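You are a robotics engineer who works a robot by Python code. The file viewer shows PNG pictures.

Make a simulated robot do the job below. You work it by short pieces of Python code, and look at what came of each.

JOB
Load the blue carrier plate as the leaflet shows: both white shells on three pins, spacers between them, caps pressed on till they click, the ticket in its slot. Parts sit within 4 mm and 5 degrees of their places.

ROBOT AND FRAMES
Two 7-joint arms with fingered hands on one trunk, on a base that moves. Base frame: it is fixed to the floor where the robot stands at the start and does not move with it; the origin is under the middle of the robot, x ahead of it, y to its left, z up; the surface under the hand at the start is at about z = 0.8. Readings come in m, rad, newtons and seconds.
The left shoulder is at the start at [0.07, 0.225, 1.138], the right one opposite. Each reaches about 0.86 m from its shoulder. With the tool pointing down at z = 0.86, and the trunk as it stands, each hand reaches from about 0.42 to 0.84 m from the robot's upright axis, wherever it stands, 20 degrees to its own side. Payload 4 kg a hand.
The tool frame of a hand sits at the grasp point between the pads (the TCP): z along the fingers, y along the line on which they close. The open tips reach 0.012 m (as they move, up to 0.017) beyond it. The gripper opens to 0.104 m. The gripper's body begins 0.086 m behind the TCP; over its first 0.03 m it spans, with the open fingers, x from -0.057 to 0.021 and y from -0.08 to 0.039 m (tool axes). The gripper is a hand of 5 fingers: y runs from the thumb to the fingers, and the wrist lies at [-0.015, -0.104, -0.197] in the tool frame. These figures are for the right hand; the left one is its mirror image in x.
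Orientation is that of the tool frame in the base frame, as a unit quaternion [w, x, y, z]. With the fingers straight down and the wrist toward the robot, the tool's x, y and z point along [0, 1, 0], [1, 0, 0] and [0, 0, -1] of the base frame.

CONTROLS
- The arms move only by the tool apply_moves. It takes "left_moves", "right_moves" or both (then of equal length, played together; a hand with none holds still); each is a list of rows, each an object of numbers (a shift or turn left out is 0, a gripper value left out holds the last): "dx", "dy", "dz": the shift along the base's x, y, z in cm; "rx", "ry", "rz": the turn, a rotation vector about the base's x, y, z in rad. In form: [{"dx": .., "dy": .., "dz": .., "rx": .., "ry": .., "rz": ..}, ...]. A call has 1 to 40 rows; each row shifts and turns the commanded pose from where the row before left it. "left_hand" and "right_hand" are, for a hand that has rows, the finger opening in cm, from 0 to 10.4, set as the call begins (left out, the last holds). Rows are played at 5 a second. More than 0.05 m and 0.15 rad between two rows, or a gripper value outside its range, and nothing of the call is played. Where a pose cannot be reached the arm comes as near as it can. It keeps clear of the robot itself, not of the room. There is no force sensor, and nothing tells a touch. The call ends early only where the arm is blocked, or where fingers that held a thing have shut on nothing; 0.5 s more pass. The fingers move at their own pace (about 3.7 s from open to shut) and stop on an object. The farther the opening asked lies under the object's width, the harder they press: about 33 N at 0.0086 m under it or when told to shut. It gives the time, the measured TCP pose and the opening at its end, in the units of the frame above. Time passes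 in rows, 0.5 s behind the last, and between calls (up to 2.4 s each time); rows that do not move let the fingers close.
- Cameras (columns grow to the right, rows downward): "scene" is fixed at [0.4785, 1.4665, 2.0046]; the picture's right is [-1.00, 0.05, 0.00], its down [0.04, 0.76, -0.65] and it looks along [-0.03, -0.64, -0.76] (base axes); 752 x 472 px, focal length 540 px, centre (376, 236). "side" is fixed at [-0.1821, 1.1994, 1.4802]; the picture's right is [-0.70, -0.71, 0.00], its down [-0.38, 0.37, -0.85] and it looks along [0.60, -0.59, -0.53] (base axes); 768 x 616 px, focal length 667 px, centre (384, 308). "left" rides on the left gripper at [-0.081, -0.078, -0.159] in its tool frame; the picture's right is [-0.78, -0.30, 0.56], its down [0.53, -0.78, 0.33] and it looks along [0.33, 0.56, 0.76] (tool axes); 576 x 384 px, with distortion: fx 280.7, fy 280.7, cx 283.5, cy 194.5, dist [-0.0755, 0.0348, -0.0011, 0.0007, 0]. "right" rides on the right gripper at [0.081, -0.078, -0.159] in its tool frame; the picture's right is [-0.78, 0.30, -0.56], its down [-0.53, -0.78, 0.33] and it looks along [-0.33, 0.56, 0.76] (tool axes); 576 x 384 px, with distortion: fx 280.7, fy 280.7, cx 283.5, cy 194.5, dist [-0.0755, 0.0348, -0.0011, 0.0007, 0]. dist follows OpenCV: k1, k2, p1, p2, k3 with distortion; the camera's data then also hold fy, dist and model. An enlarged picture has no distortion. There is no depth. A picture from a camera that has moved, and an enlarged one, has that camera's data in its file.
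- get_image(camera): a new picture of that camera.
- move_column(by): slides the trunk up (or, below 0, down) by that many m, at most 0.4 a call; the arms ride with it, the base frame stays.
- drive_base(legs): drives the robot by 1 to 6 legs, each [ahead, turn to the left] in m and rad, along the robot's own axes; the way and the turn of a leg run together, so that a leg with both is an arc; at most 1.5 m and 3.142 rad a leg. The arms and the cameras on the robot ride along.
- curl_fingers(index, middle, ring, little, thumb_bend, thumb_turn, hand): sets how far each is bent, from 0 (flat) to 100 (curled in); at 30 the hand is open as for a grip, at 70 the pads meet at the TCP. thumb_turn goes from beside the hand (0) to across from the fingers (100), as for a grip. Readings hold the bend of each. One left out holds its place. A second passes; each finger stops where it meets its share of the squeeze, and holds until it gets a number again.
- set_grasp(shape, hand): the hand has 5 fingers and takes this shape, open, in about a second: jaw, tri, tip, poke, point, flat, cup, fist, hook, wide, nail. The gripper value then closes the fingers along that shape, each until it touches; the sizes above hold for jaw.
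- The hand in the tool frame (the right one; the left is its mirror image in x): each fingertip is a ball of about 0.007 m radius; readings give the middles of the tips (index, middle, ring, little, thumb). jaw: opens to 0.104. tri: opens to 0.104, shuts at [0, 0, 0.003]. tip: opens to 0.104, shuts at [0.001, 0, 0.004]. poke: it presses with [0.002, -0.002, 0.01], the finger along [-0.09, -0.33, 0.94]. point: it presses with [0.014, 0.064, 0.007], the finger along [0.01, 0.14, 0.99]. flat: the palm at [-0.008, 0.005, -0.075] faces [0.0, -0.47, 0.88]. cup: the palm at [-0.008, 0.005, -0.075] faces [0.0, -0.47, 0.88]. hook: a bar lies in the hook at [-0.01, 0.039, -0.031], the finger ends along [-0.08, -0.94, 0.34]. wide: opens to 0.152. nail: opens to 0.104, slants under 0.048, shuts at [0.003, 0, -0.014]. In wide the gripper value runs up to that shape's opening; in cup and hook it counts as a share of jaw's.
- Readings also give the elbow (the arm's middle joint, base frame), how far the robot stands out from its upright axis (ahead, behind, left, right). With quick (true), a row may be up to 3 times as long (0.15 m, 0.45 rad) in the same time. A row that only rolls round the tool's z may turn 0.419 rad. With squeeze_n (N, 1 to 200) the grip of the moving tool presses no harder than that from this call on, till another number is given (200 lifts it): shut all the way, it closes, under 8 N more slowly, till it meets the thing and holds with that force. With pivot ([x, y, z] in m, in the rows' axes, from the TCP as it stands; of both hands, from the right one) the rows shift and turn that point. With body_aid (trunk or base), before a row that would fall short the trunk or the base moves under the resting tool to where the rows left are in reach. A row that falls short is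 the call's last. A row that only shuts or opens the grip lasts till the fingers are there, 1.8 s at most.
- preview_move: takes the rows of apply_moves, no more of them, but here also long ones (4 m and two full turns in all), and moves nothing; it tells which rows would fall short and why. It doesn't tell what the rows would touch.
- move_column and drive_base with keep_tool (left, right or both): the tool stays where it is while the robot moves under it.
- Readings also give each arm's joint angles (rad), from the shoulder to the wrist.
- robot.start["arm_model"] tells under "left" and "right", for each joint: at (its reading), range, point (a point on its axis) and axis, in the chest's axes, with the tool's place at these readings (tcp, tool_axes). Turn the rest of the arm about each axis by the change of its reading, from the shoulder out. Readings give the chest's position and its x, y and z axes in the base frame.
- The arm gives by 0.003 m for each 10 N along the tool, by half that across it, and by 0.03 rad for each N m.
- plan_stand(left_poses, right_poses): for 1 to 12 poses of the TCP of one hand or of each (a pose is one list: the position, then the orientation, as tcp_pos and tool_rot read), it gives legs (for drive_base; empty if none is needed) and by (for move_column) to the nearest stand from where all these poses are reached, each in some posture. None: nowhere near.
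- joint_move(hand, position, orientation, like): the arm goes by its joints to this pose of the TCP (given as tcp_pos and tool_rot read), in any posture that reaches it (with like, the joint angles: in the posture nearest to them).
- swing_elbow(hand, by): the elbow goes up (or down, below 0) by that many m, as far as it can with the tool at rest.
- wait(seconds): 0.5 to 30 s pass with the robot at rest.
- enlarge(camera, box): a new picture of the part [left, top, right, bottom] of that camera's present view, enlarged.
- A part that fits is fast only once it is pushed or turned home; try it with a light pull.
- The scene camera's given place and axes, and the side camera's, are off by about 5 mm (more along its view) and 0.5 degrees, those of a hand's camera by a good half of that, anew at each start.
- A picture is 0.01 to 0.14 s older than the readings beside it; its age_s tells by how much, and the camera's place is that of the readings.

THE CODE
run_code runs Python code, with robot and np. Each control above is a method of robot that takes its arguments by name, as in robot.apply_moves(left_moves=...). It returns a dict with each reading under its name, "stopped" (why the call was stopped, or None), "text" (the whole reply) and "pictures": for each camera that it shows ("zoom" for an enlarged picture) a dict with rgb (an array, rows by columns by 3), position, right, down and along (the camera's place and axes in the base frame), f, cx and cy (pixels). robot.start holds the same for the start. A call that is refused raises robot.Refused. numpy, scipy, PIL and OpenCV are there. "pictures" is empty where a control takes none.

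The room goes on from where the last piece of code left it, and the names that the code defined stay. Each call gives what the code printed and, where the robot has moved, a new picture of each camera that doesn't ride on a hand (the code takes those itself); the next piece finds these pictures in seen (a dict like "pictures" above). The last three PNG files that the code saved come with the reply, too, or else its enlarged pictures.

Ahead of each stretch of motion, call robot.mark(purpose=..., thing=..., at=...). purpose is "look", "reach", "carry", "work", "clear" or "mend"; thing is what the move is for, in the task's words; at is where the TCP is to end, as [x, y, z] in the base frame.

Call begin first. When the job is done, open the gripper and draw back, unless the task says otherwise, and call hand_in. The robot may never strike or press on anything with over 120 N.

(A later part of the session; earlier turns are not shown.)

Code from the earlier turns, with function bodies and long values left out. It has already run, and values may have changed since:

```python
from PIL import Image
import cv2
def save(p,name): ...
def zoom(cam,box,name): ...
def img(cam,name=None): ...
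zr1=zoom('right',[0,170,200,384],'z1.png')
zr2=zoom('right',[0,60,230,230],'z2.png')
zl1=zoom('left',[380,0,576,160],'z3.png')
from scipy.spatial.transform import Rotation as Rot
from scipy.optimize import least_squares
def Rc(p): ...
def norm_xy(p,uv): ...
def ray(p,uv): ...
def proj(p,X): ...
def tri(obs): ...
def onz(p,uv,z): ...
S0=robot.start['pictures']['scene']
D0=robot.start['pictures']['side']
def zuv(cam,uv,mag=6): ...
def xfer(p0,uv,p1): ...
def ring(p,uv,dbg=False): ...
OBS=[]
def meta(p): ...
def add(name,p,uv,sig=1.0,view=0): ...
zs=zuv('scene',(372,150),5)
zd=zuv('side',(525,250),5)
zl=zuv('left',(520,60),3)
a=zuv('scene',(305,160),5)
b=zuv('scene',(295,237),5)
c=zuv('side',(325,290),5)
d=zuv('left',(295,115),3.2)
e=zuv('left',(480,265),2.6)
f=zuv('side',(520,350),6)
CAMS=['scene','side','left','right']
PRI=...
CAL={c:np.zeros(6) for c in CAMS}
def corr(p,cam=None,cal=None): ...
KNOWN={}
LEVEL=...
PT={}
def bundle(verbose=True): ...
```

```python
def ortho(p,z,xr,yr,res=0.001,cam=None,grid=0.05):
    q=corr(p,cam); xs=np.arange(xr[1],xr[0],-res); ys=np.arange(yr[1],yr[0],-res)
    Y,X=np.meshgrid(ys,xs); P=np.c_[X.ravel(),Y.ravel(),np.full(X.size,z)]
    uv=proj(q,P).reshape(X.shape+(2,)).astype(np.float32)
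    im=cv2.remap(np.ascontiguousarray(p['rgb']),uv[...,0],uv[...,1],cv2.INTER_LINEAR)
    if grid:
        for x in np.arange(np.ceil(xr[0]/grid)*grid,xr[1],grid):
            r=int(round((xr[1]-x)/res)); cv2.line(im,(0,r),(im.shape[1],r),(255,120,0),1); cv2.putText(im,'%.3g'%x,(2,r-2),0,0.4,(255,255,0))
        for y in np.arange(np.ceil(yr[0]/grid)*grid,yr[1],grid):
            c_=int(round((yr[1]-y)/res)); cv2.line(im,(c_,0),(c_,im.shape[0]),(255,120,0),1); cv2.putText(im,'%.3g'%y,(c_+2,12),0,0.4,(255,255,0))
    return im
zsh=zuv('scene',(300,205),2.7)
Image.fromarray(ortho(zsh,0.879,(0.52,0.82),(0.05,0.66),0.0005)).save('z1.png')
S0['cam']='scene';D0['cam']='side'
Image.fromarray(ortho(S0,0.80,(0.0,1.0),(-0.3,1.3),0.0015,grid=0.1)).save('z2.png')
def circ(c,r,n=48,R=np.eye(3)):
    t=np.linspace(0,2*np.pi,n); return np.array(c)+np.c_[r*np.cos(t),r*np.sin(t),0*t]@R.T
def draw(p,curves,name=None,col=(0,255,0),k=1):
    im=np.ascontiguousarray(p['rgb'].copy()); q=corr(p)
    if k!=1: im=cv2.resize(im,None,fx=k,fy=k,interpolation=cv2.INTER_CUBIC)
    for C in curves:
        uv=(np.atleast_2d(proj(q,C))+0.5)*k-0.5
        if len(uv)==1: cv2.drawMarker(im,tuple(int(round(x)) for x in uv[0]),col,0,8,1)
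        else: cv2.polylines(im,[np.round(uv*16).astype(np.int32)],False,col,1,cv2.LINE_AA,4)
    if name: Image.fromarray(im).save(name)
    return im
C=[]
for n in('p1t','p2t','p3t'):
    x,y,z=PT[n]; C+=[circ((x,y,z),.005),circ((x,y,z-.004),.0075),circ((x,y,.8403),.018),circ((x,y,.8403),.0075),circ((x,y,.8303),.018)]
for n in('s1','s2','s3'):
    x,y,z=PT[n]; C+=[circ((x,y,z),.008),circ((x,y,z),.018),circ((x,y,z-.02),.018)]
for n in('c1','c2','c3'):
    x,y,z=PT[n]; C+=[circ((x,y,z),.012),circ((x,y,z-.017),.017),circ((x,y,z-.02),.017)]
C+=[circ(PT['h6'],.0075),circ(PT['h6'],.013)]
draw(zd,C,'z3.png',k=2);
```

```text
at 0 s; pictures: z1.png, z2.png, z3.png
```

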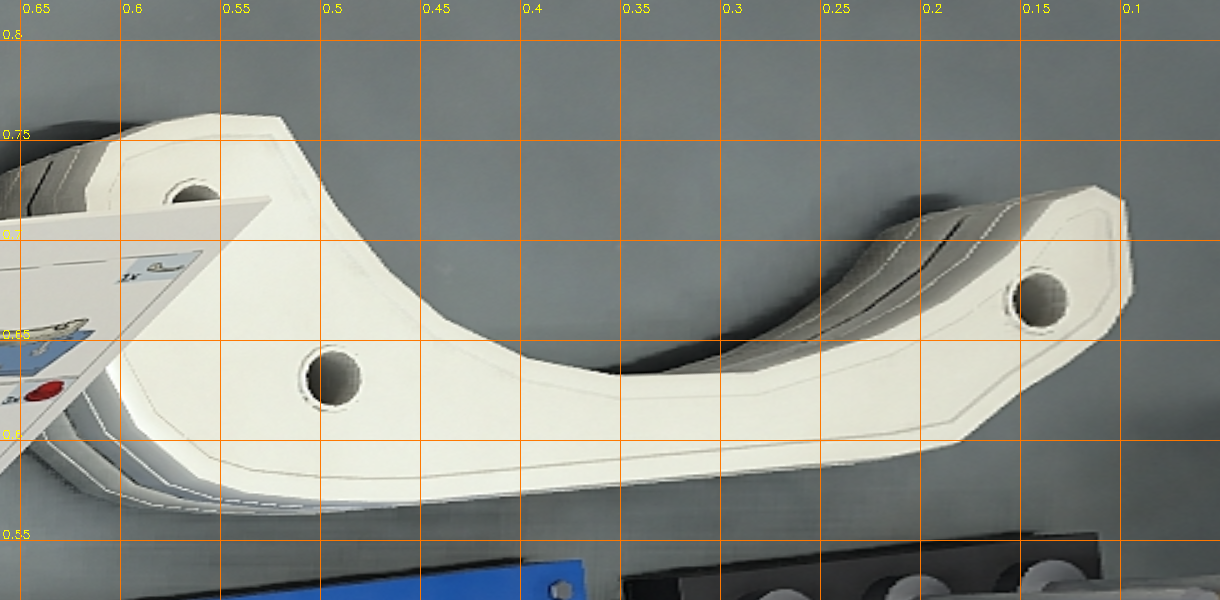

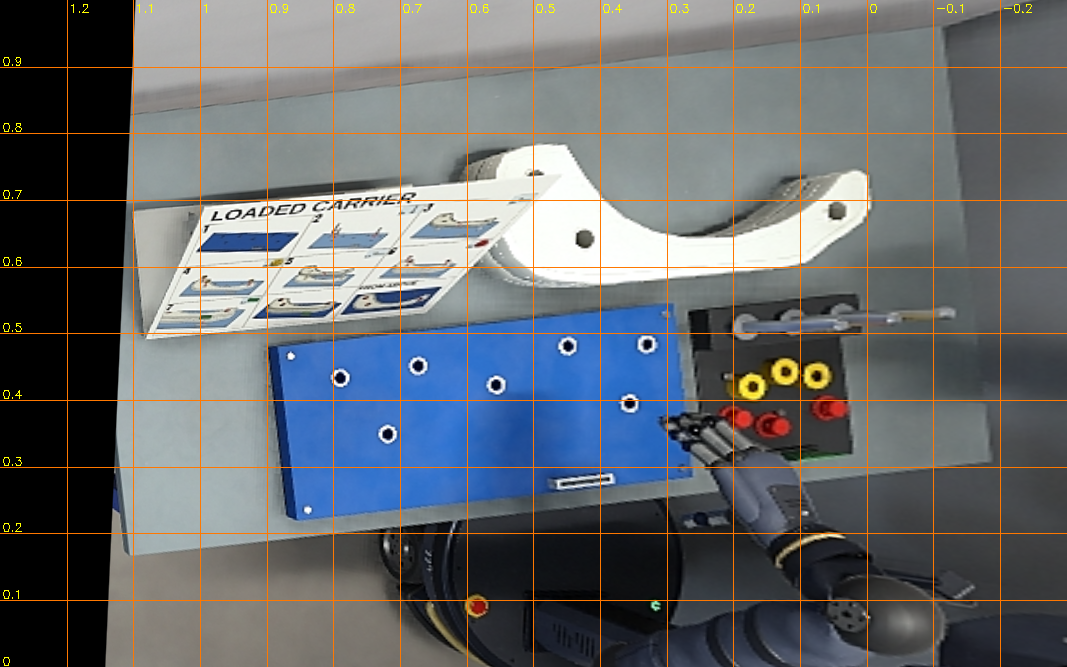

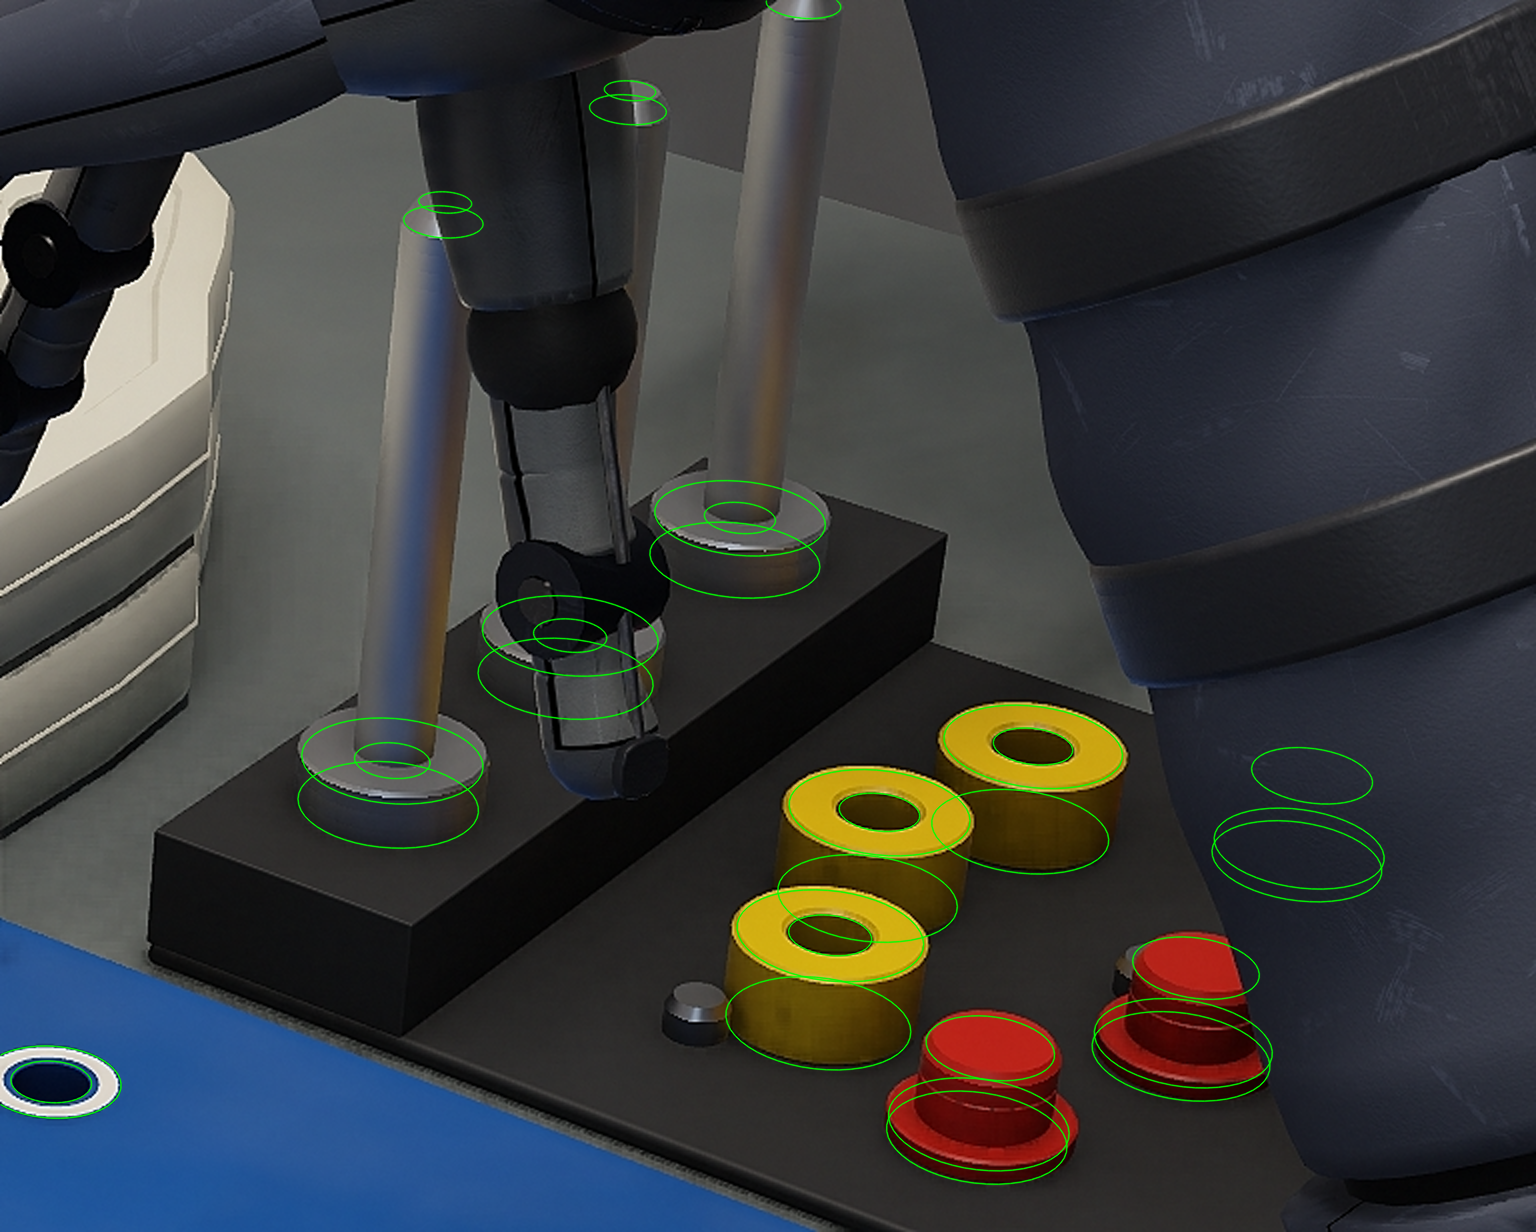

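```python
g=zuv('side',(570,60),6); save(g,'z1.png')
g=zuv('right',(168,157),6); save(g,'z2.png')
g=zuv('scene',(345,30),6); save(g,'z3.png')
```

```text
at 0 s; pictures: z1.png, z2.png, z3.png
```

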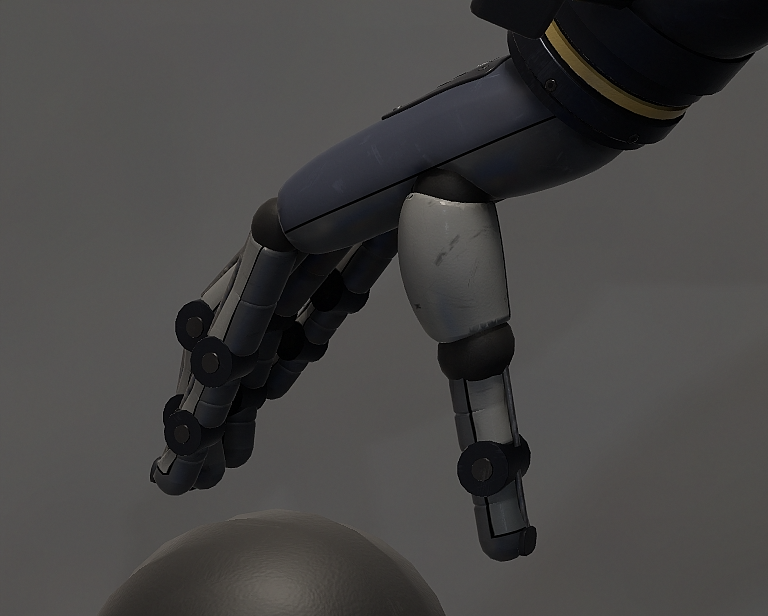

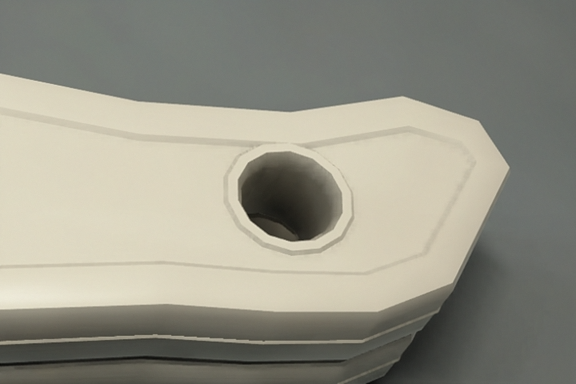

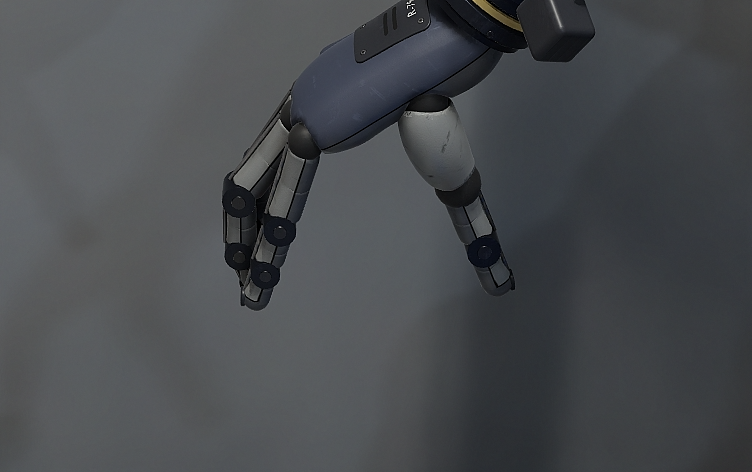

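```python
print('wall foot',onz(corr(S0),(555,188),0),onz(corr(S0),(750,168),0))
print('leaflet top corner',tri([(corr(S0),(272.5,236.5)),(corr(D0),(232.5,198))]),'foot',onz(corr(D0),(309,367),0.8),onz(corr(D0),(67,524),0.8))
R0=np.array([[0,1,0],[1,0,0],[0,0,-1.]]).T
def Ry(deg): return Rot.from_euler('z',deg,degrees=True).as_matrix()@R0
def q2R(q): return Rot.from_quat([q[1],q[2],q[3],q[0]]).as_matrix()
def R2q(R): q=Rot.from_matrix(R).as_quat(); return [q[3],q[0],q[1],q[2]]
AM=robot.start['arm_model']
def fk(h,q,chest=np.array([0,0,1.1378])):
    m=AM[h]; T=np.eye(4); pts=[]
    for i in range(7):
        a=np.array(m['axis'][i]); p=np.array(m['point'][i]); pts.append(T[:3,:3]@p+T[:3,3]+chest)
        R=Rot.from_rotvec(a/np.linalg.norm(a)*(q[i]-m['at'][i])).as_matrix(); M=np.eye(4); M[:3,:3]=R; M[:3,3]=p-R@p; T=T@M
    return T[:3,:3]@m['tcp']+T[:3,3]+chest, T[:3,:3]@np.array(m['tool_axes']).T, np.array(pts)
def ik(h,P,R,q0=None,chest=np.array([0,0,1.1378])):
    m=AM[h]; q0=np.array(q0 if q0 is not None else m['at']); lo,hi=np.array(m['range']).T
    def r(q):
        p,Rr,_=fk(h,q,chest); return np.r_[(p-P)*1000,Rot.from_matrix(Rr@R.T).as_rotvec()*300,(q-q0)*0.3]
    s=least_squares(r,np.clip(q0,lo+.03,hi-.03),bounds=(lo+.02,hi-.02)); return s.x,np.linalg.norm(s.fun[:6]),fk(h,s.x,chest)[2][3]
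CMD={'left':[np.array([0.3302,0.5133,1.0456]),R0.copy()],'right':[np.array([0.507,0.0347,1.1456]),R0.copy()]}
def path(h,wps,v=0.2,w=0.55,blend=0.04,n=None,start=None):
    """smooth rows through waypoints [(pos,R or None)]"""
    p0,Rs=start or CMD[h]; P=[np.array(p0)]; RR=[Rs]
    for p,R in wps: P.append(np.array(p,float)); RR.append(RR[-1] if R is None else R)
    Q=np.array([np.r_[p,Rot.from_matrix(R@Rs.T).as_rotvec()] for p,R in zip(P,RR)])
    pts=[Q[0]]
    for i in range(1,len(Q)-1):
        la=np.linalg.norm((Q[i]-Q[i-1])[:3])+1e-9; lb=np.linalg.norm((Q[i+1]-Q[i])[:3])+1e-9
        bl=blend[i-1] if np.ndim(blend) else blend
        A=Q[i]+(Q[i-1]-Q[i])*min(bl/la,0.5); B=Q[i]+(Q[i+1]-Q[i])*min(bl/lb,0.5)
        for t in np.linspace(0,1,15): pts.append((1-t)**2*A+2*t*(1-t)*Q[i]+t*t*B)
    pts.append(Q[-1]); pts=np.array(pts); d=np.diff(pts,axis=0)
    s=np.r_[0,np.cumsum(np.maximum(np.linalg.norm(d[:,:3],axis=1)/v,np.linalg.norm(d[:,3:],axis=1)/w))]
    N=n or max(2,int(np.ceil(s[-1]*5+1.5)))
    wt=np.minimum(1,np.minimum(np.arange(N)+0.7,N-np.arange(N)-0.3)/2.0); u=np.r_[0,np.cumsum(wt)]/wt.sum()*s[-1]
    X=np.array([np.interp(u,s,pts[:,k]) for k in range(6)]).T
    return [(x[:3],Rot.from_rotvec(x[3:]).as_matrix()@Rs) for x in X]
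def rows(ps):
    out=[]
    for (p,R),(p2,R2) in zip(ps[:-1],ps[1:]):
        d=(p2-p)*100; r=Rot.from_matrix(R2@R.T).as_rotvec()
        out.append(dict(zip(('dx','dy','dz','rx','ry','rz'),map(float,np.r_[d,r]))))
    return out
for n,z in (('p1t',.94),('p3t',.94),('h1',.945),('h1',1.02),('h1',.89),('h2',.945),('h2',1.02),('h7',.945),('h7',1.02),('s3',.815),('c3',.815),('c1',.815)):
    for yaw in (-20,0,20,40):
        q,e,el=ik('left',np.r_[PT[n][:2],z],Ry(yaw)); print(n,z,yaw,np.round(q,2),round(e,1),np.round(el,2))
```

```text
wall foot [-0.5375 -0.4752  0.    ] [-1.6246 -0.5765  0.    ]
leaflet top corner (array([0.6813, 0.6799, 1.0631]), array([0.0001, 0.0001])) foot [0.5376 0.6629 0.8   ] [0.4982 1.0843 0.8   ]
p1t 0.94 -20 [ 0.55  0.47 -0.11  2.12  0.7  -1.86  0.14] 0.0 [0.24 0.37 0.9 ]
p1t 0.94 0 [ 0.56  0.42 -0.19  2.17  0.43 -1.97  0.42] 0.0 [0.25 0.36 0.89]
p1t 0.94 20 [ 0.76  0.66 -0.58  2.17  0.51 -1.99  1.04] 0.0 [0.27 0.42 0.96]
p1t 0.94 40 [ 1.22  0.81 -1.15  2.11  0.77 -1.99  1.7 ] 0.0 [0.3  0.45 1.06]
p3t 0.94 -20 [ 0.67  0.16 -0.4   2.04  0.38 -1.92  0.27] 0.0 [0.29 0.27 0.89]
p3t 0.94 0 [ 0.77  0.25 -0.61  2.04  0.3  -1.99  0.73] 0.0 [0.31 0.29 0.92]
p3t 0.94 20 [ 1.16  0.44 -1.11  1.99  0.62 -1.99  1.47] 0.0 [0.35 0.35 1.03]
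p3t 0.94 40 [ 1.47  0.41 -1.46  1.88  0.93 -1.99  2.  ] 0.0 [0.38 0.34 1.11]
h1 0.945 -20 [ 1.43  1.17  0.04  0.13  0.73 -1.51 -1.49] 39.4 [0.2  0.53 1.14]
h1 0.945 0 [ 1.43  1.15  0.2   0.13  0.52 -1.37 -1.2 ] 10.2 [0.2  0.53 1.14]
h1 0.945 20 [ 0.83  1.16  0.27  0.63  0.82 -1.35 -0.64] 0.0 [0.18 0.53 1.07]
h1 0.945 40 [ 0.56  1.18  0.3   0.88  0.76 -1.3  -0.11] 0.0 [0.15 0.53 1.05]
h1 1.02 -20 [-1.13  1.95  0.54  0.14  2.84 -1.48 -1.45] 43.1 [0.2  0.53 1.18]
h1 1.02 0 [-1.13  1.96  0.48  0.14  2.84 -1.33 -1.15] 14.0 [0.2  0.53 1.18]
h1 1.02 20 [-0.97  1.76  1.06  0.56  1.88 -1.14 -0.54] 0.0 [0.14 0.55 1.18]
h1 1.02 40 [-0.73  1.69  0.87  0.83  1.52 -1.08  0.04] 0.0 [0.11 0.55 1.17]
h1 0.89 -20 [ 1.23  1.16  0.12  0.12  0.83 -1.44 -1.54] 40.9 [0.2  0.53 1.11]
h1 0.89 0 [ 1.23  1.14  0.27  0.13  0.65 -1.29 -1.25] 11.8 [0.2  0.53 1.11]
h1 0.89 20 [ 0.69  1.12  0.34  0.6   0.86 -1.25 -0.67] 0.0 [0.17 0.53 1.04]
h1 0.89 40 [ 0.44  1.12  0.36  0.86  0.76 -1.2  -0.12] 0.0 [0.15 0.52 1.02]
h2 0.945 -20 [ 0.08  1.27  0.69  0.88  1.42 -1.67 -1.14] 0.0 [0.09 0.54 1.05]
h2 0.945 0 [-0.13  1.16  0.93  1.15  1.27 -1.55 -0.73] 0.0 [0.07 0.53 1.02]
h2 0.945 20 [-0.21  1.09  0.99  1.35  1.07 -1.48 -0.32] 0.0 [0.05 0.53 1.  ]
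h2 0.945 40 [-0.24  1.06  0.97  1.48  0.85 -1.47  0.09] 0.0 [0.05 0.52 0.99]
h2 1.02 -20 [-0.19  1.48  0.76  0.83  1.7  -1.64 -1.08] 0.0 [0.08 0.55 1.12]
h2 1.02 0 [-0.13  1.31  0.96  1.11  1.33 -1.63 -0.67] 0.0 [0.07 0.55 1.07]
h2 1.02 20 [-0.19  1.23  1.04  1.31  1.12 -1.59 -0.28] 0.0 [0.06 0.54 1.04]
h2 1.02 40 [-0.22  1.2   1.02  1.45  0.91 -1.59  0.12] 0.0 [0.06 0.54 1.04]
h7 0.945 -20 [-0.09  0.92  0.57  2.24  1.25 -1.63 -0.03] 0.0 [0.07 0.49 0.95]
h7 0.945 0 [-0.08  0.91  0.52  2.35  1.01 -1.69  0.35] 0.0 [0.07 0.49 0.94]
h7 0.945 20 [ 0.03  0.88  0.38  2.42  0.76 -1.87  0.68] 0.0 [0.09 0.48 0.93]
h7 0.945 40 [ 0.14  1.04  0.12  2.43  0.69 -1.99  1.16] 0.0 [0.11 0.51 0.98]
h7 1.02 -20 [-0.08  1.2   0.64  2.2   1.48 -1.58  0.11] 0.0 [0.08 0.54 1.03]
h7 1.02 0 [-0.15  1.26  0.65  2.31  1.3  -1.6   0.53] 0.0 [0.07 0.54 1.05]
h7 1.02 20 [-0.3   1.43  0.7   2.38  1.19 -1.62  1.  ] 0.0 [0.07 0.55 1.1 ]
h7 1.02 40 [ 0.52  1.31 -0.08  2.39  1.04 -1.99  1.32] 0.0 [0.13 0.54 1.07]
s3 0.815 -20 [ 0.16  0.23 -0.4   2.26  0.21 -1.66  0.21] 0.0 [0.14 0.29 0.82]
s3 0.815 0 [ 0.17  0.17 -0.5   2.26 -0.09 -1.76  0.5 ] 0.0 [0.14 0.27 0.82]
s3 0.815 20 [ 0.21  0.12 -0.61  2.21 -0.33 -1.92  0.8 ] 0.0 [0.16 0.25 0.82]
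s3 0.815 40 [ 1.19  0.48 -1.62  2.11  0.67 -1.99  2.23] 0.0 [0.35 0.36 1.03]
c3 0.815 -20 [ 0.08  0.2  -0.53  2.38  0.07 -1.71  0.27] 0.0 [0.11 0.28 0.81]
c3 0.815 0 [ 0.09  0.14 -0.64  2.36 -0.23 -1.82  0.56] 0.0 [0.12 0.26 0.81]
c3 0.815 20 [ 1.04  0.49 -1.57  2.29  0.46 -1.99  1.96] 0.0 [0.33 0.36 0.99]
c3 0.815 40 [ 1.33  0.34 -1.81  2.18  0.85 -1.99  2.53] 0.0 [0.38 0.32 1.06]
c1 0.815 -20 [-0.16  0.48 -0.03  2.47  0.51 -1.55  0.11] 0.0 [0.04 0.38 0.85]
c1 0.815 0 [ 0.96  1.19 -1.52  2.49  0.39 -1.33  1.45] 6.2 [0.19 0.52 1.06]
c1 0.815 20 [ 0.15  0.73 -0.62  2.49  0.11 -1.84  1.18] 3.4 [0.12 0.44 0.89]
c1 0.815 40 [-0.04  0.17 -0.37  2.44 -0.47 -1.99  0.83] 0.0 [0.08 0.27 0.81]
at 0 s; pictures: none, as the robot has not moved
```

```python
ch=np.array([0,0,1.2578])
for n,z,yaws in (('p1t',.94,(0,20)),('p3t',.94,(-20,0)),('h1',.945,(20,30,40)),('h1',1.02,(30,)),('h1',.89,(30,40)),('h2',.945,(0,20)),('h7',.945,(0,)),('h7',1.02,(0,)),('s3',.815,(-20,0,20)),('c3',.815,(-40,-20,0)),('c1',.815,(-60,-30,0))):
    for yaw in yaws:
        q,e,el=ik('left',np.r_[PT[n][:2],z],Ry(yaw),chest=ch); print(n,z,yaw,np.round(q,2),round(e,1),np.round(el,2))
poses=[list(np.r_[PT[n][:2],z])+R2q(Ry(y)) for n,z,y in (('p1t',.94,0),('p3t',.94,-10),('h1',.89,35),('h1',1.02,35),('c3',.815,-10),('c1',.815,-30))]
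poses+=[[.612,.44,.862]+R2q(Ry(-12)),[.337,.686,.864]+R2q(Ry(-12)),[.337,.686,1.0]+R2q(Ry(-12)),[.32,.12,.84]+R2q(Ry(6)),[.285,.466,.86]+R2q(Ry(6))]
print(robot.plan_stand(left_poses=[[float(x) for x in p] for p in poses])['text'])
```

```text
p1t 0.94 0 [ 0.24  0.35 -0.17  2.09  0.25 -1.62  0.31] 0.0 [0.16 0.33 0.96]
p1t 0.94 20 [ 0.27  0.29 -0.26  2.09 -0.02 -1.75  0.62] 0.0 [0.17 0.31 0.96]
p3t 0.94 -20 [ 0.38  0.14 -0.39  1.96  0.23 -1.6   0.15] 0.0 [0.21 0.26 0.96]
p3t 0.94 0 [ 0.38  0.09 -0.47  1.97 -0.04 -1.69  0.47] 0.0 [0.21 0.25 0.96]
h1 0.945 20 [ 0.67  1.06  0.39  0.47  0.85 -1.12 -0.78] 0.0 [0.18 0.52 1.15]
h1 0.945 30 [ 0.5   1.04  0.4   0.66  0.82 -1.09 -0.47] 0.0 [0.16 0.51 1.13]
h1 0.945 40 [ 0.41  1.03  0.4   0.78  0.72 -1.07 -0.19] 0.0 [0.15 0.51 1.12]
h1 1.02 30 [ 0.54  1.13  0.35  0.77  0.84 -1.23 -0.38] 0.0 [0.15 0.53 1.15]
h1 0.89 30 [ 0.56  0.99  0.42  0.49  0.79 -0.96 -0.6 ] 0.0 [0.18 0.51 1.12]
h1 0.89 40 [ 0.45  0.97  0.41  0.64  0.7  -0.95 -0.28] 0.0 [0.16 0.5  1.1 ]
h2 0.945 0 [-0.1   0.99  0.84  1.07  1.2  -1.38 -0.89] 0.0 [0.07 0.51 1.09]
h2 0.945 20 [-0.2   0.92  0.88  1.28  1.01 -1.26 -0.44] 0.0 [0.04 0.5  1.07]
h7 0.945 0 [-0.26  0.61  0.44  2.27  0.72 -1.46  0.1 ] 0.0 [0.02 0.42 1.  ]
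h7 1.02 0 [-0.16  0.78  0.5   2.34  0.89 -1.63  0.25] 0.0 [0.05 0.46 1.03]
s3 0.815 -20 [-0.07  0.14 -0.33  2.02  0.1  -1.26  0.03] 0.0 [0.06 0.27 0.93]
s3 0.815 0 [-0.09  0.08 -0.41  2.02 -0.22 -1.32  0.41] 0.0 [0.06 0.24 0.93]
s3 0.815 20 [-0.04  0.06 -0.52  1.97 -0.45 -1.48  0.82] 0.0 [0.07 0.23 0.93]
c3 0.815 -40 [-0.13  0.2  -0.38  2.09  0.3  -1.26 -0.24] 0.0 [0.05 0.28 0.93]
c3 0.815 -20 [-0.19  0.12 -0.43  2.12 -0.03 -1.25  0.1 ] 0.0 [0.03 0.26 0.93]
c3 0.815 0 [-0.2   0.07 -0.52  2.1  -0.35 -1.33  0.49] 0.0 [0.02 0.24 0.93]
c1 0.815 -60 [-0.19  0.47 -0.03  2.03  0.94 -1.33 -0.82] 0.0 [0.03 0.37 0.97]
c1 0.815 -30 [-0.32  0.37 -0.03  2.17  0.54 -1.18 -0.31] 0.0 [-0.01  0.34  0.96]
c1 0.815 0 [-0.37  0.19 -0.09  2.24  0.03 -1.21  0.21] 0.0 [-0.03  0.29  0.95]
legs: [[0.0, 1.107], [0.1677, 0.0], [0.0, -1.107]]
by: 0.2
at 0 s; pictures: scene, side
```

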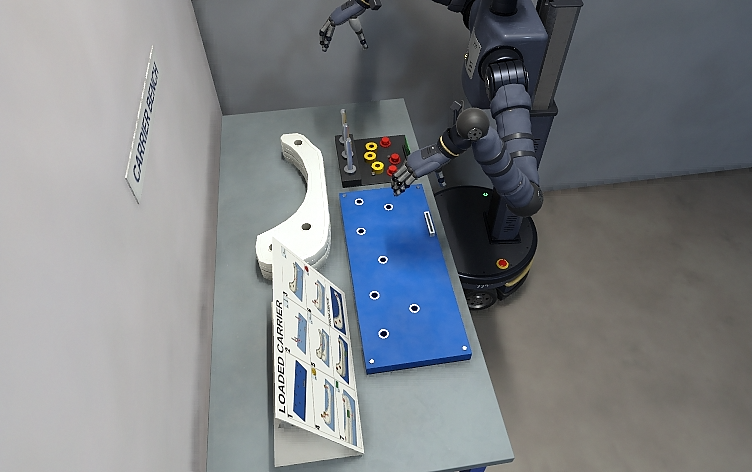

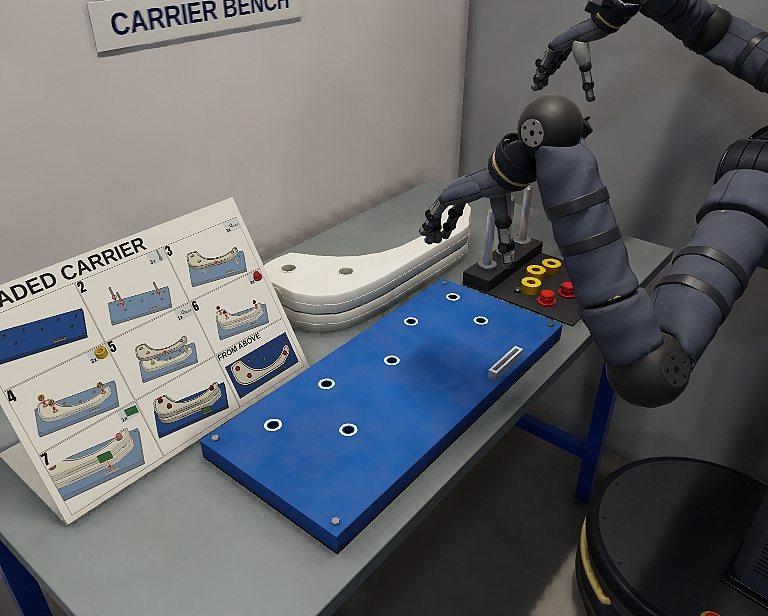

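```python
for p in poses:
    r=robot.plan_stand(left_poses=[[float(x) for x in p]]); print(np.round(p[:3],3),r['legs'],r['by'])
for idx in ([0,1,2,3],[0,1,2,3,4,5],[0,1,2,3,4,5,6,7,8],[0,1,2,3,4,5,6,7,8,10],[9,10]):
    r=robot.plan_stand(left_poses=[[float(x) for x in poses[i]] for i in idx]); print(idx,r['legs'],r['by'])
```

```text
[0.508 0.229 0.94 ] [] 0.0
[0.523 0.09  0.94 ] [] 0.0
[0.434 0.81  0.89 ] [[0.0, 0.785], [0.1061, 0.0], [0.0, -0.785]] 0.0
[0.434 0.81  1.02 ] [[0.0, 0.785], [0.1061, 0.0], [0.0, -0.785]] 0.0
[0.389 0.076 0.815] [] 0.0
[0.374 0.215 0.815] [] 0.0
[0.612 0.44  0.862] [] 0.0
[0.337 0.686 0.864] [[0.075, 0.0]] 0.0
[0.337 0.686 1.   ] [[0.075, 0.0]] 0.0
[0.32 0.12 0.84] [] 0.1
[0.285 0.466 0.86 ] [] 0.0
[0, 1, 2, 3] [[0.0, 0.785], [0.1061, 0.0], [0.0, -0.785]] 0.0
[0, 1, 2, 3, 4, 5] [[0.0, -1.571], [-0.15, 0.0], [0.0, 1.571]] 0.0
[0, 1, 2, 3, 4, 5, 6, 7, 8] [[0.0, -1.571], [-0.15, 0.0], [0.0, 1.571]] 0.0
[0, 1, 2, 3, 4, 5, 6, 7, 8, 10] [[0.0, 0.785], [0.1061, 0.0], [0.0, -0.785]] 0.1
[9, 10] [] 0.1
at 0 s; pictures: scene, side
```

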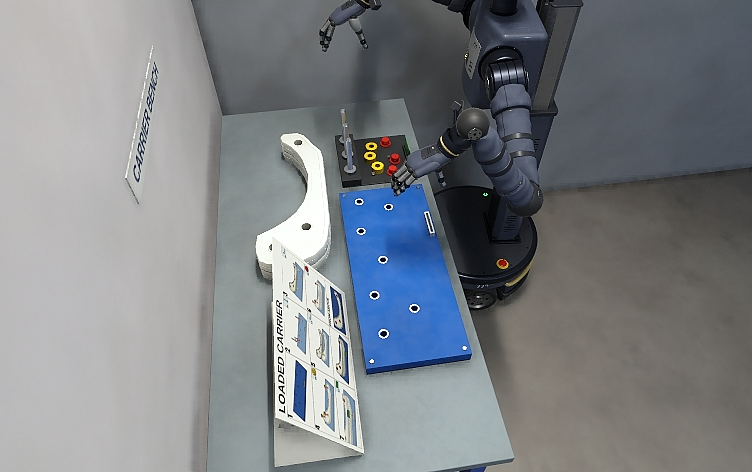

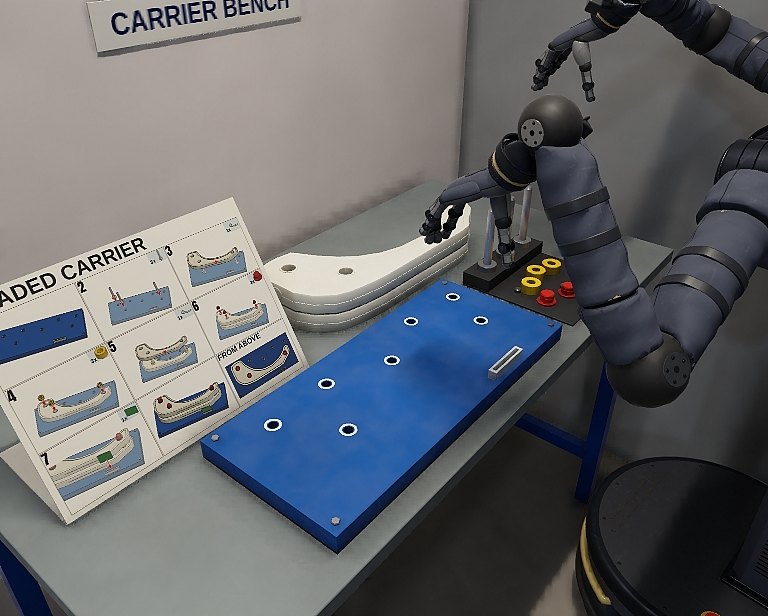

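```python
def prev(wps,h='left'):
    ps=[tuple(CMD[h])]+[(np.array(p,float),R) for p,R in wps]
    try: r=robot.preview_move(**{h+'_moves':rows(ps)}); print(r['text'])
    except robot.Refused as ex: print('refused',ex)
prev([((.434,.81,1.02),Ry(35)),((.434,.81,.89),Ry(35))])
prev([((.434,.81,1.02),Ry(50)),((.434,.81,.89),Ry(50)),((.434,.81,.77),Ry(50))])
prev([((.612,.44,.862),Ry(-12)),((.337,.686,1.0),Ry(-12)),((.337,.686,.864),Ry(-12)),((.337,.686,.744),Ry(-12))])
prev([((.32,.12,.9),Ry(6)),((.32,.12,.84),Ry(6)),((.32,.12,.72),Ry(6))])
```

```text
every row is in reach
left fingertips at the last pose, as now bent (base frame): [[0.485, 0.839, 0.887], [0.476, 0.853, 0.886], [0.467, 0.868, 0.89], [0.456, 0.878, 0.909], [0.386, 0.776, 0.888]]
left hand would fall short: row 3 (row 3: joint 1 at its end (1 is at the shoulder); short by 0.038 m and 0.0 rad; another posture of the arm reaches the last pose; with body_aid the robot looks for a place from which the rows are in reach)
left fingertips at the last pose, as now bent (base frame): [[0.476, 0.851, 0.767], [0.463, 0.863, 0.766], [0.451, 0.874, 0.77], [0.438, 0.882, 0.789], [0.396, 0.765, 0.768]]
every row is in reach
left fingertips at the last pose, as now bent (base frame): [[0.392, 0.668, 0.741], [0.397, 0.685, 0.74], [0.402, 0.701, 0.744], [0.402, 0.717, 0.763], [0.279, 0.699, 0.742]]
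left hand would fall short: row 1, 2, 3 (row 1: joint 4 at its end (1 is at the shoulder); short by 0.283 m and 0.07 rad; another posture of the arm reaches the last pose; with body_aid the robot looks for a place from which the rows are in reach)
left fingertips at the last pose, as now bent (base frame): [[0.378, 0.12, 0.717], [0.378, 0.137, 0.716], [0.377, 0.154, 0.72], [0.372, 0.169, 0.739], [0.261, 0.114, 0.718]]
at 0 s; pictures: scene, side
```

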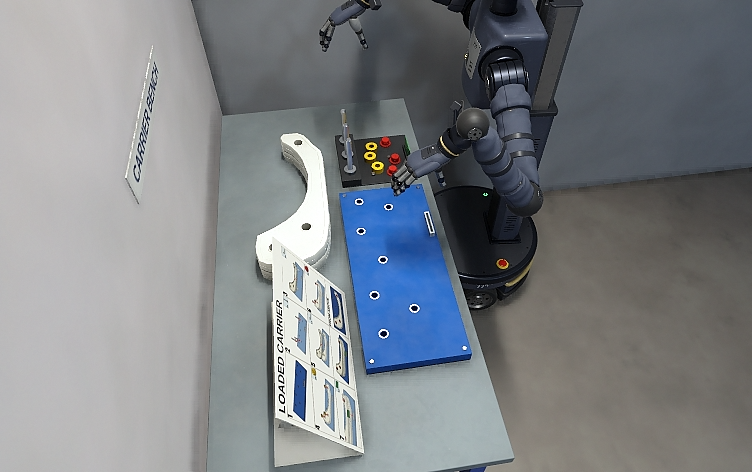

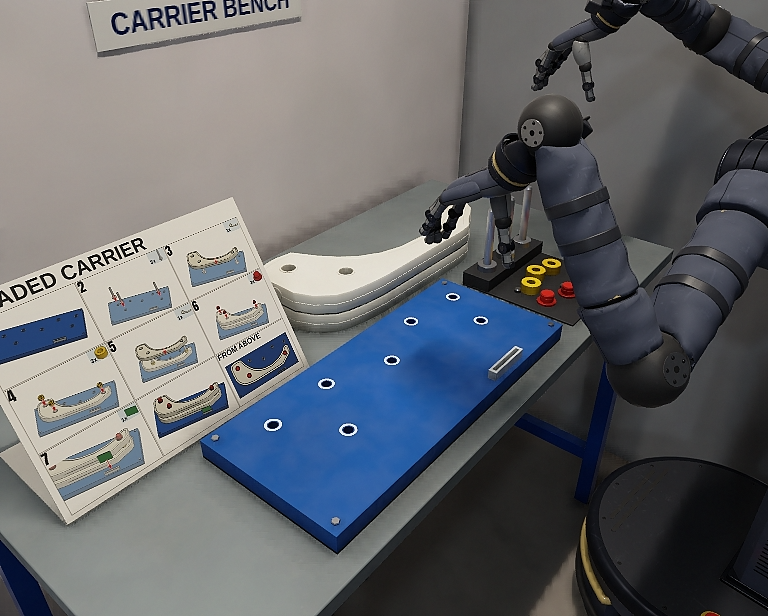

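```python
import time
LP={'p1':(.508,.229,.94,-10),'p3':(.523,.09,.94,-25),'h1lo':(.434,.81,.89,25),'h1hi':(.434,.81,1.02,25),'c3':(.389,.076,.815,-30),'c2':(.363,.16,.815,-20),'h7':(.397,.388,.97,0),
'shP':(.607,.39,.862,0),'shF':(.332,.636,.864,0),'shH':(.332,.636,1.0,0),'tk':(.32,.12,.84,6),'slot':(.285,.466,.86,6)}
RP={'shP':(.622,.22,.862,15),'shP2':(.622,.22,.822,15),'shF':(.349,.466,.864,15),'shH':(.349,.466,1.0,15),'tk':(.32,.12,.84,6),'slot':(.285,.466,.86,6),'c3':(.389,.076,.815,0),'h7':(.397,.388,.97,35)}
def tostand(p,st):
    x,y,hd,dz=st; Rz=Rot.from_euler('z',-hd,degrees=True).as_matrix()
    return [float(v) for v in list(Rz@(np.array(p[:3])-[x,y,dz]))+R2q(Ry(p[3]-hd))]
t=time.time()
for st in ((0,.2,0,.12),(0,.3,0,.12),(-.05,.25,0,.12),(-.05,.3,6,.12),(-.05,.35,0,.12),(0,.25,10,.15),(-.03,.3,0,.2)):
    bad=[]
    for h,D in (('left',LP),('right',RP)):
        for k,p in D.items():
            r=robot.plan_stand(**{h+'_poses':[tostand(p,st)]})
            if r['legs'] or r['by']: bad.append(h[0]+':'+k+('' if r['legs'] else '(%g)'%r['by']))
    print(st,bad,round(time.time()-t))
```

```text
(0, 0.2, 0, 0.12) ['l:slot(0.1)', 'r:shP(-0.1)', 'r:shP2', 'r:shF', 'r:shH', 'r:slot'] 3
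(0, 0.3, 0, 0.12) ['l:p3', 'l:shH(0.1)', 'l:slot(0.1)', 'r:shP2(-0.1)'] 6
(-0.05, 0.25, 0, 0.12) ['l:p3', 'l:shP(-0.1)', 'r:shP', 'r:shP2', 'r:slot(-0.1)'] 8
(-0.05, 0.3, 6, 0.12) ['l:p3', 'l:c3', 'l:shP', 'l:tk', 'r:shP(-0.1)', 'r:shP2(-0.1)'] 11
(-0.05, 0.35, 0, 0.12) ['l:p3', 'l:c3', 'l:shP', 'l:shH(0.1)', 'l:tk', 'r:shP', 'r:shP2'] 14
(0, 0.25, 10, 0.15) ['l:p3', 'l:c3(-0.1)', 'l:shP(-0.1)'] 16
(-0.03, 0.3, 0, 0.2) ['l:p3', 'l:c3(-0.2)', 'l:shP(-0.1)', 'l:tk(-0.1)', 'r:shP', 'r:shP2(-0.2)'] 19
at 0 s; pictures: scene, side
```

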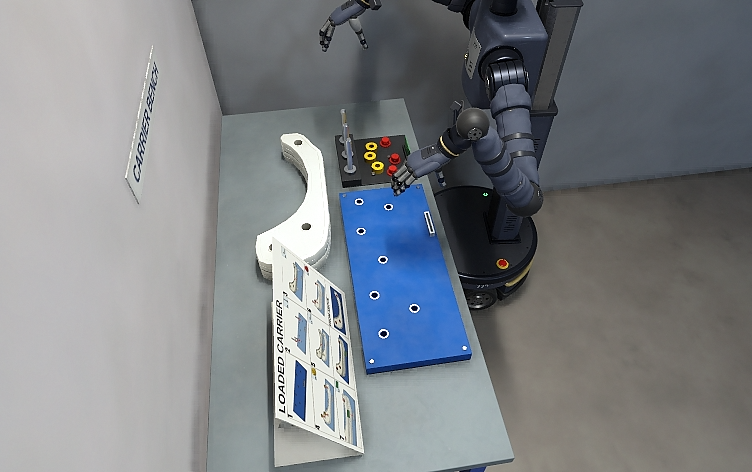

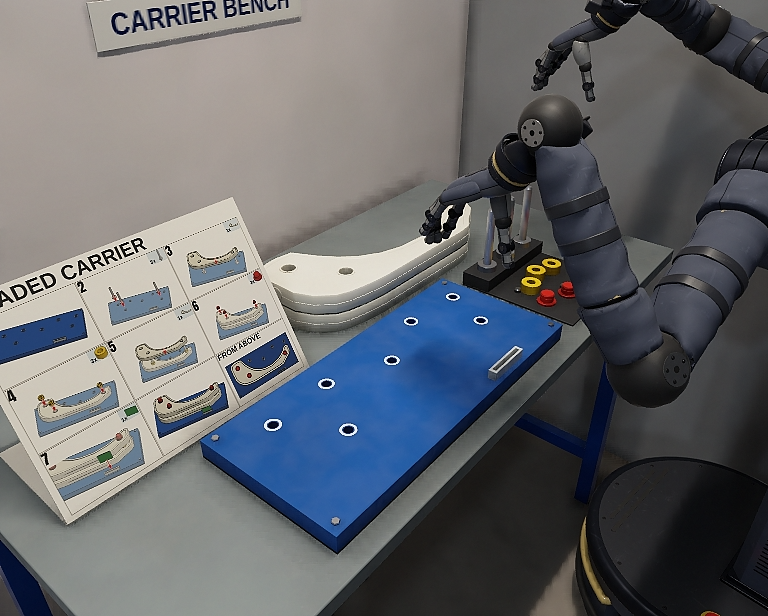

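```python
def Ro(yaw,lean=0,pitch=0):
    # lean>0: wrist leans to the hand's left (+y at yaw 0); pitch>0: wrist leans forward
    return Rot.from_euler('z',yaw,degrees=True).as_matrix()@Rot.from_euler('x',-lean,degrees=True).as_matrix()@Rot.from_euler('y',pitch,degrees=True).as_matrix()@R0
def prev2(L,Rr,st=(0,0,0,0)):
    x,y,hd,dz=st; Rz=Rot.from_euler('z',-hd,degrees=True).as_matrix(); kw={}
    for h,W in (('left',L),('right',Rr)):
        if W: kw[h+'_moves']=rows([tuple(CMD[h])]+[(Rz@(np.array(p[:3])-[x,y,dz]),Rz@Ro(*p[3:])) for p in W])
    try: print(robot.preview_move(**kw)['text'].split('\nleft fing')[0].split('\nright fing')[0])
    except robot.Refused as ex: print('refused',ex)
W=(.48,-.10,1.05,0)
for st in ((-.01,.25,3,.12),(-.03,.25,5,.12),(-.02,.28,5,.14)):
    print(st)
    prev2([(.5,.45,1.05,0),(.508,.229,1.0,-10),(.508,.229,.94,-10),(.434,.81,.99,25),(.434,.81,.89,25),(.515,.16,1.0,-15),(.515,.16,.94,-15),(.352,.74,1.0,10),(.352,.74,.89,10)],[W]*9,st)
    prev2([(.5,.45,1.05,0),(.42,.2,.9,5),(.42,.2,.82,5),(.442,.152,.82,-10),(.363,.16,.82,-50),(.374,.215,.82,-50),(.374,.215,.82,30)],[W]*7,st)
    prev2([(.4,.74,1.05,10)]*10,[W,(.523,.09,.94,0),(.397,.388,1.0,30),(.397,.388,.89,30),(.436,.106,.82,0),(.389,.076,.82,-20),(.32,.12,.9,6),(.32,.12,.84,6),(.32,.12,.92,6),(.285,.466,.86,6)],st)
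    prev2([(.607,.385,.95,-5,14),(.607,.385,.822,-5,14),(.607,.385,1.0,-5,14),(.44,.42,1.0,-5,14),(.332,.631,1.0,-5,14),(.332,.631,.864,-5,14)],
      [(.617,.235,.95,12,-14),(.617,.235,.822,12,-14),(.617,.235,1.0,12,-14),(.45,.27,1.0,12,-14),(.344,.481,1.0,12,-14),(.344,.481,.864,12,-14)],st)
```

```text
(-0.01, 0.25, 3, 0.12)
every row is in reach
every row is in reach
right hand would fall short: row 7, 8, 9, 10 (row 7: joint 3, 4, 5 at its end (1 is at the shoulder); short by 0.018 m and 0.087 rad; no clear posture reaches the last pose from here; it does with the base -0.1 m ahead and 0.0 to the left; it does with the tool turned by [-0.017, 0.262, 0.0] rad about the base axes; with body_aid the robot looks for a place from which the rows are in reach)
every row is in reach
(-0.03, 0.25, 5, 0.12)
every row is in reach
every row is in reach
right hand would fall short: row 7, 8, 9 (row 7: joint 3, 4, 5 at its end (1 is at the shoulder); short by 0.009 m and 0.035 rad; another posture of the arm reaches the last pose; with body_aid the robot looks for a place from which the rows are in reach)
every row is in reach
(-0.02, 0.28, 5, 0.14)
every row is in reach
every row is in reach
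right hand would fall short: row 5, 6, 7, 8, 9, 10 (row 5: joint 3, 5 at its end (1 is at the shoulder); short by 0.063 m and 0.105 rad; another posture of the arm reaches the last pose; with body_aid the robot looks for a place from which the rows are in reach)
every row is in reach
at 0 s; pictures: scene, side
```

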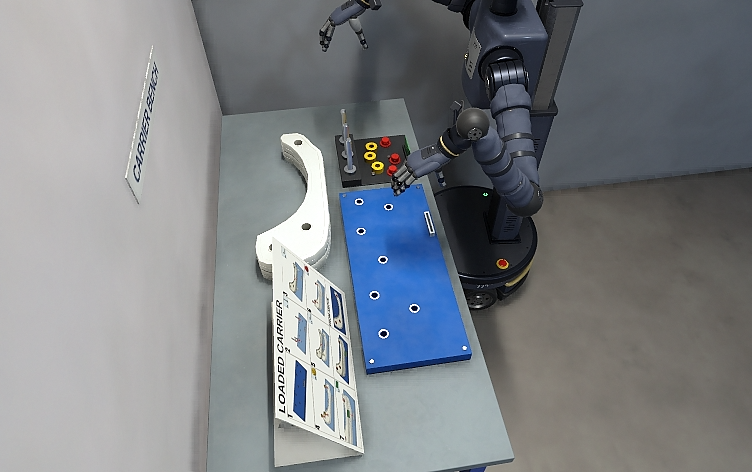

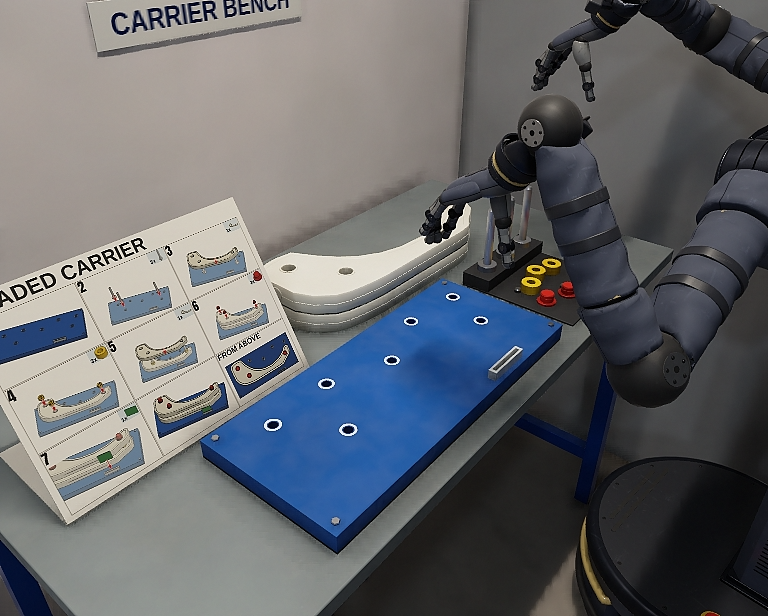

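```python
robot.mark(purpose='reach',thing='pin',at=[0.508,0.229,0.94])
r=robot.move_column(by=0.12); print(r['stopped'])
r=robot.drive_base(legs=[[0,1.667],[0.261,0],[0,-1.597]]); print(r['text'])
LAST=r
```

```text
None
time: 11.9
left_tcp_pos: [0.2804, 0.7922, 1.1647]
left_tool_rot: [0.0, 0.689, 0.724, 0.001]
left_gripper_width: 0.1036
left_shape: jaw
left_bend: [30.0, 30.0, 30.0, 30.0, 30.0, 97.0]
left_fingertips: [[-0.0062, 0.0582, 0.0029], [0.0108, 0.0586, 0.0036], [0.0273, 0.0598, 0.0], [0.043, 0.0573, -0.0192], [-0.0005, -0.0593, 0.0017]]
left_joint angles: [-0.159, 1.031, 1.096, 2.086, 1.344, -1.929, 0.026]
left_elbow: [0.0062, 0.7789, 1.1032]
right_tcp_pos: [0.4837, 0.3232, 1.2647]
right_tool_rot: [0.0, 0.689, 0.724, 0.0]
right_gripper_width: 0.1036
right_shape: jaw
right_bend: [30.0, 30.0, 30.0, 30.0, 30.0, 97.0]
right_fingertips: [[0.0066, 0.0576, 0.0029], [-0.0109, 0.0586, 0.0035], [-0.0283, 0.0592, 0.0002], [-0.043, 0.0565, -0.0183], [-0.0008, -0.0593, 0.0021]]
right_joint angles: [1.85, 0.195, -1.248, 1.66, -1.918, 1.834, -1.782]
right_elbow: [0.3731, 0.0102, 1.3539]
trunk travel left (down, up): [-0.752, 0.188]
robot x, y, heading: [-0.0225, 0.2604, 0.052]
stands out: [0.584, 0.27, 0.589, 0.334]
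chest position: [-0.0225, 0.2619, 1.2571]
chest axes: [[0.9987, 0.0514, 0.0], [-0.0514, 0.9987, -0.0005], [0.0, 0.0005, 1.0]]
at 12 s; pictures: scene, side
```

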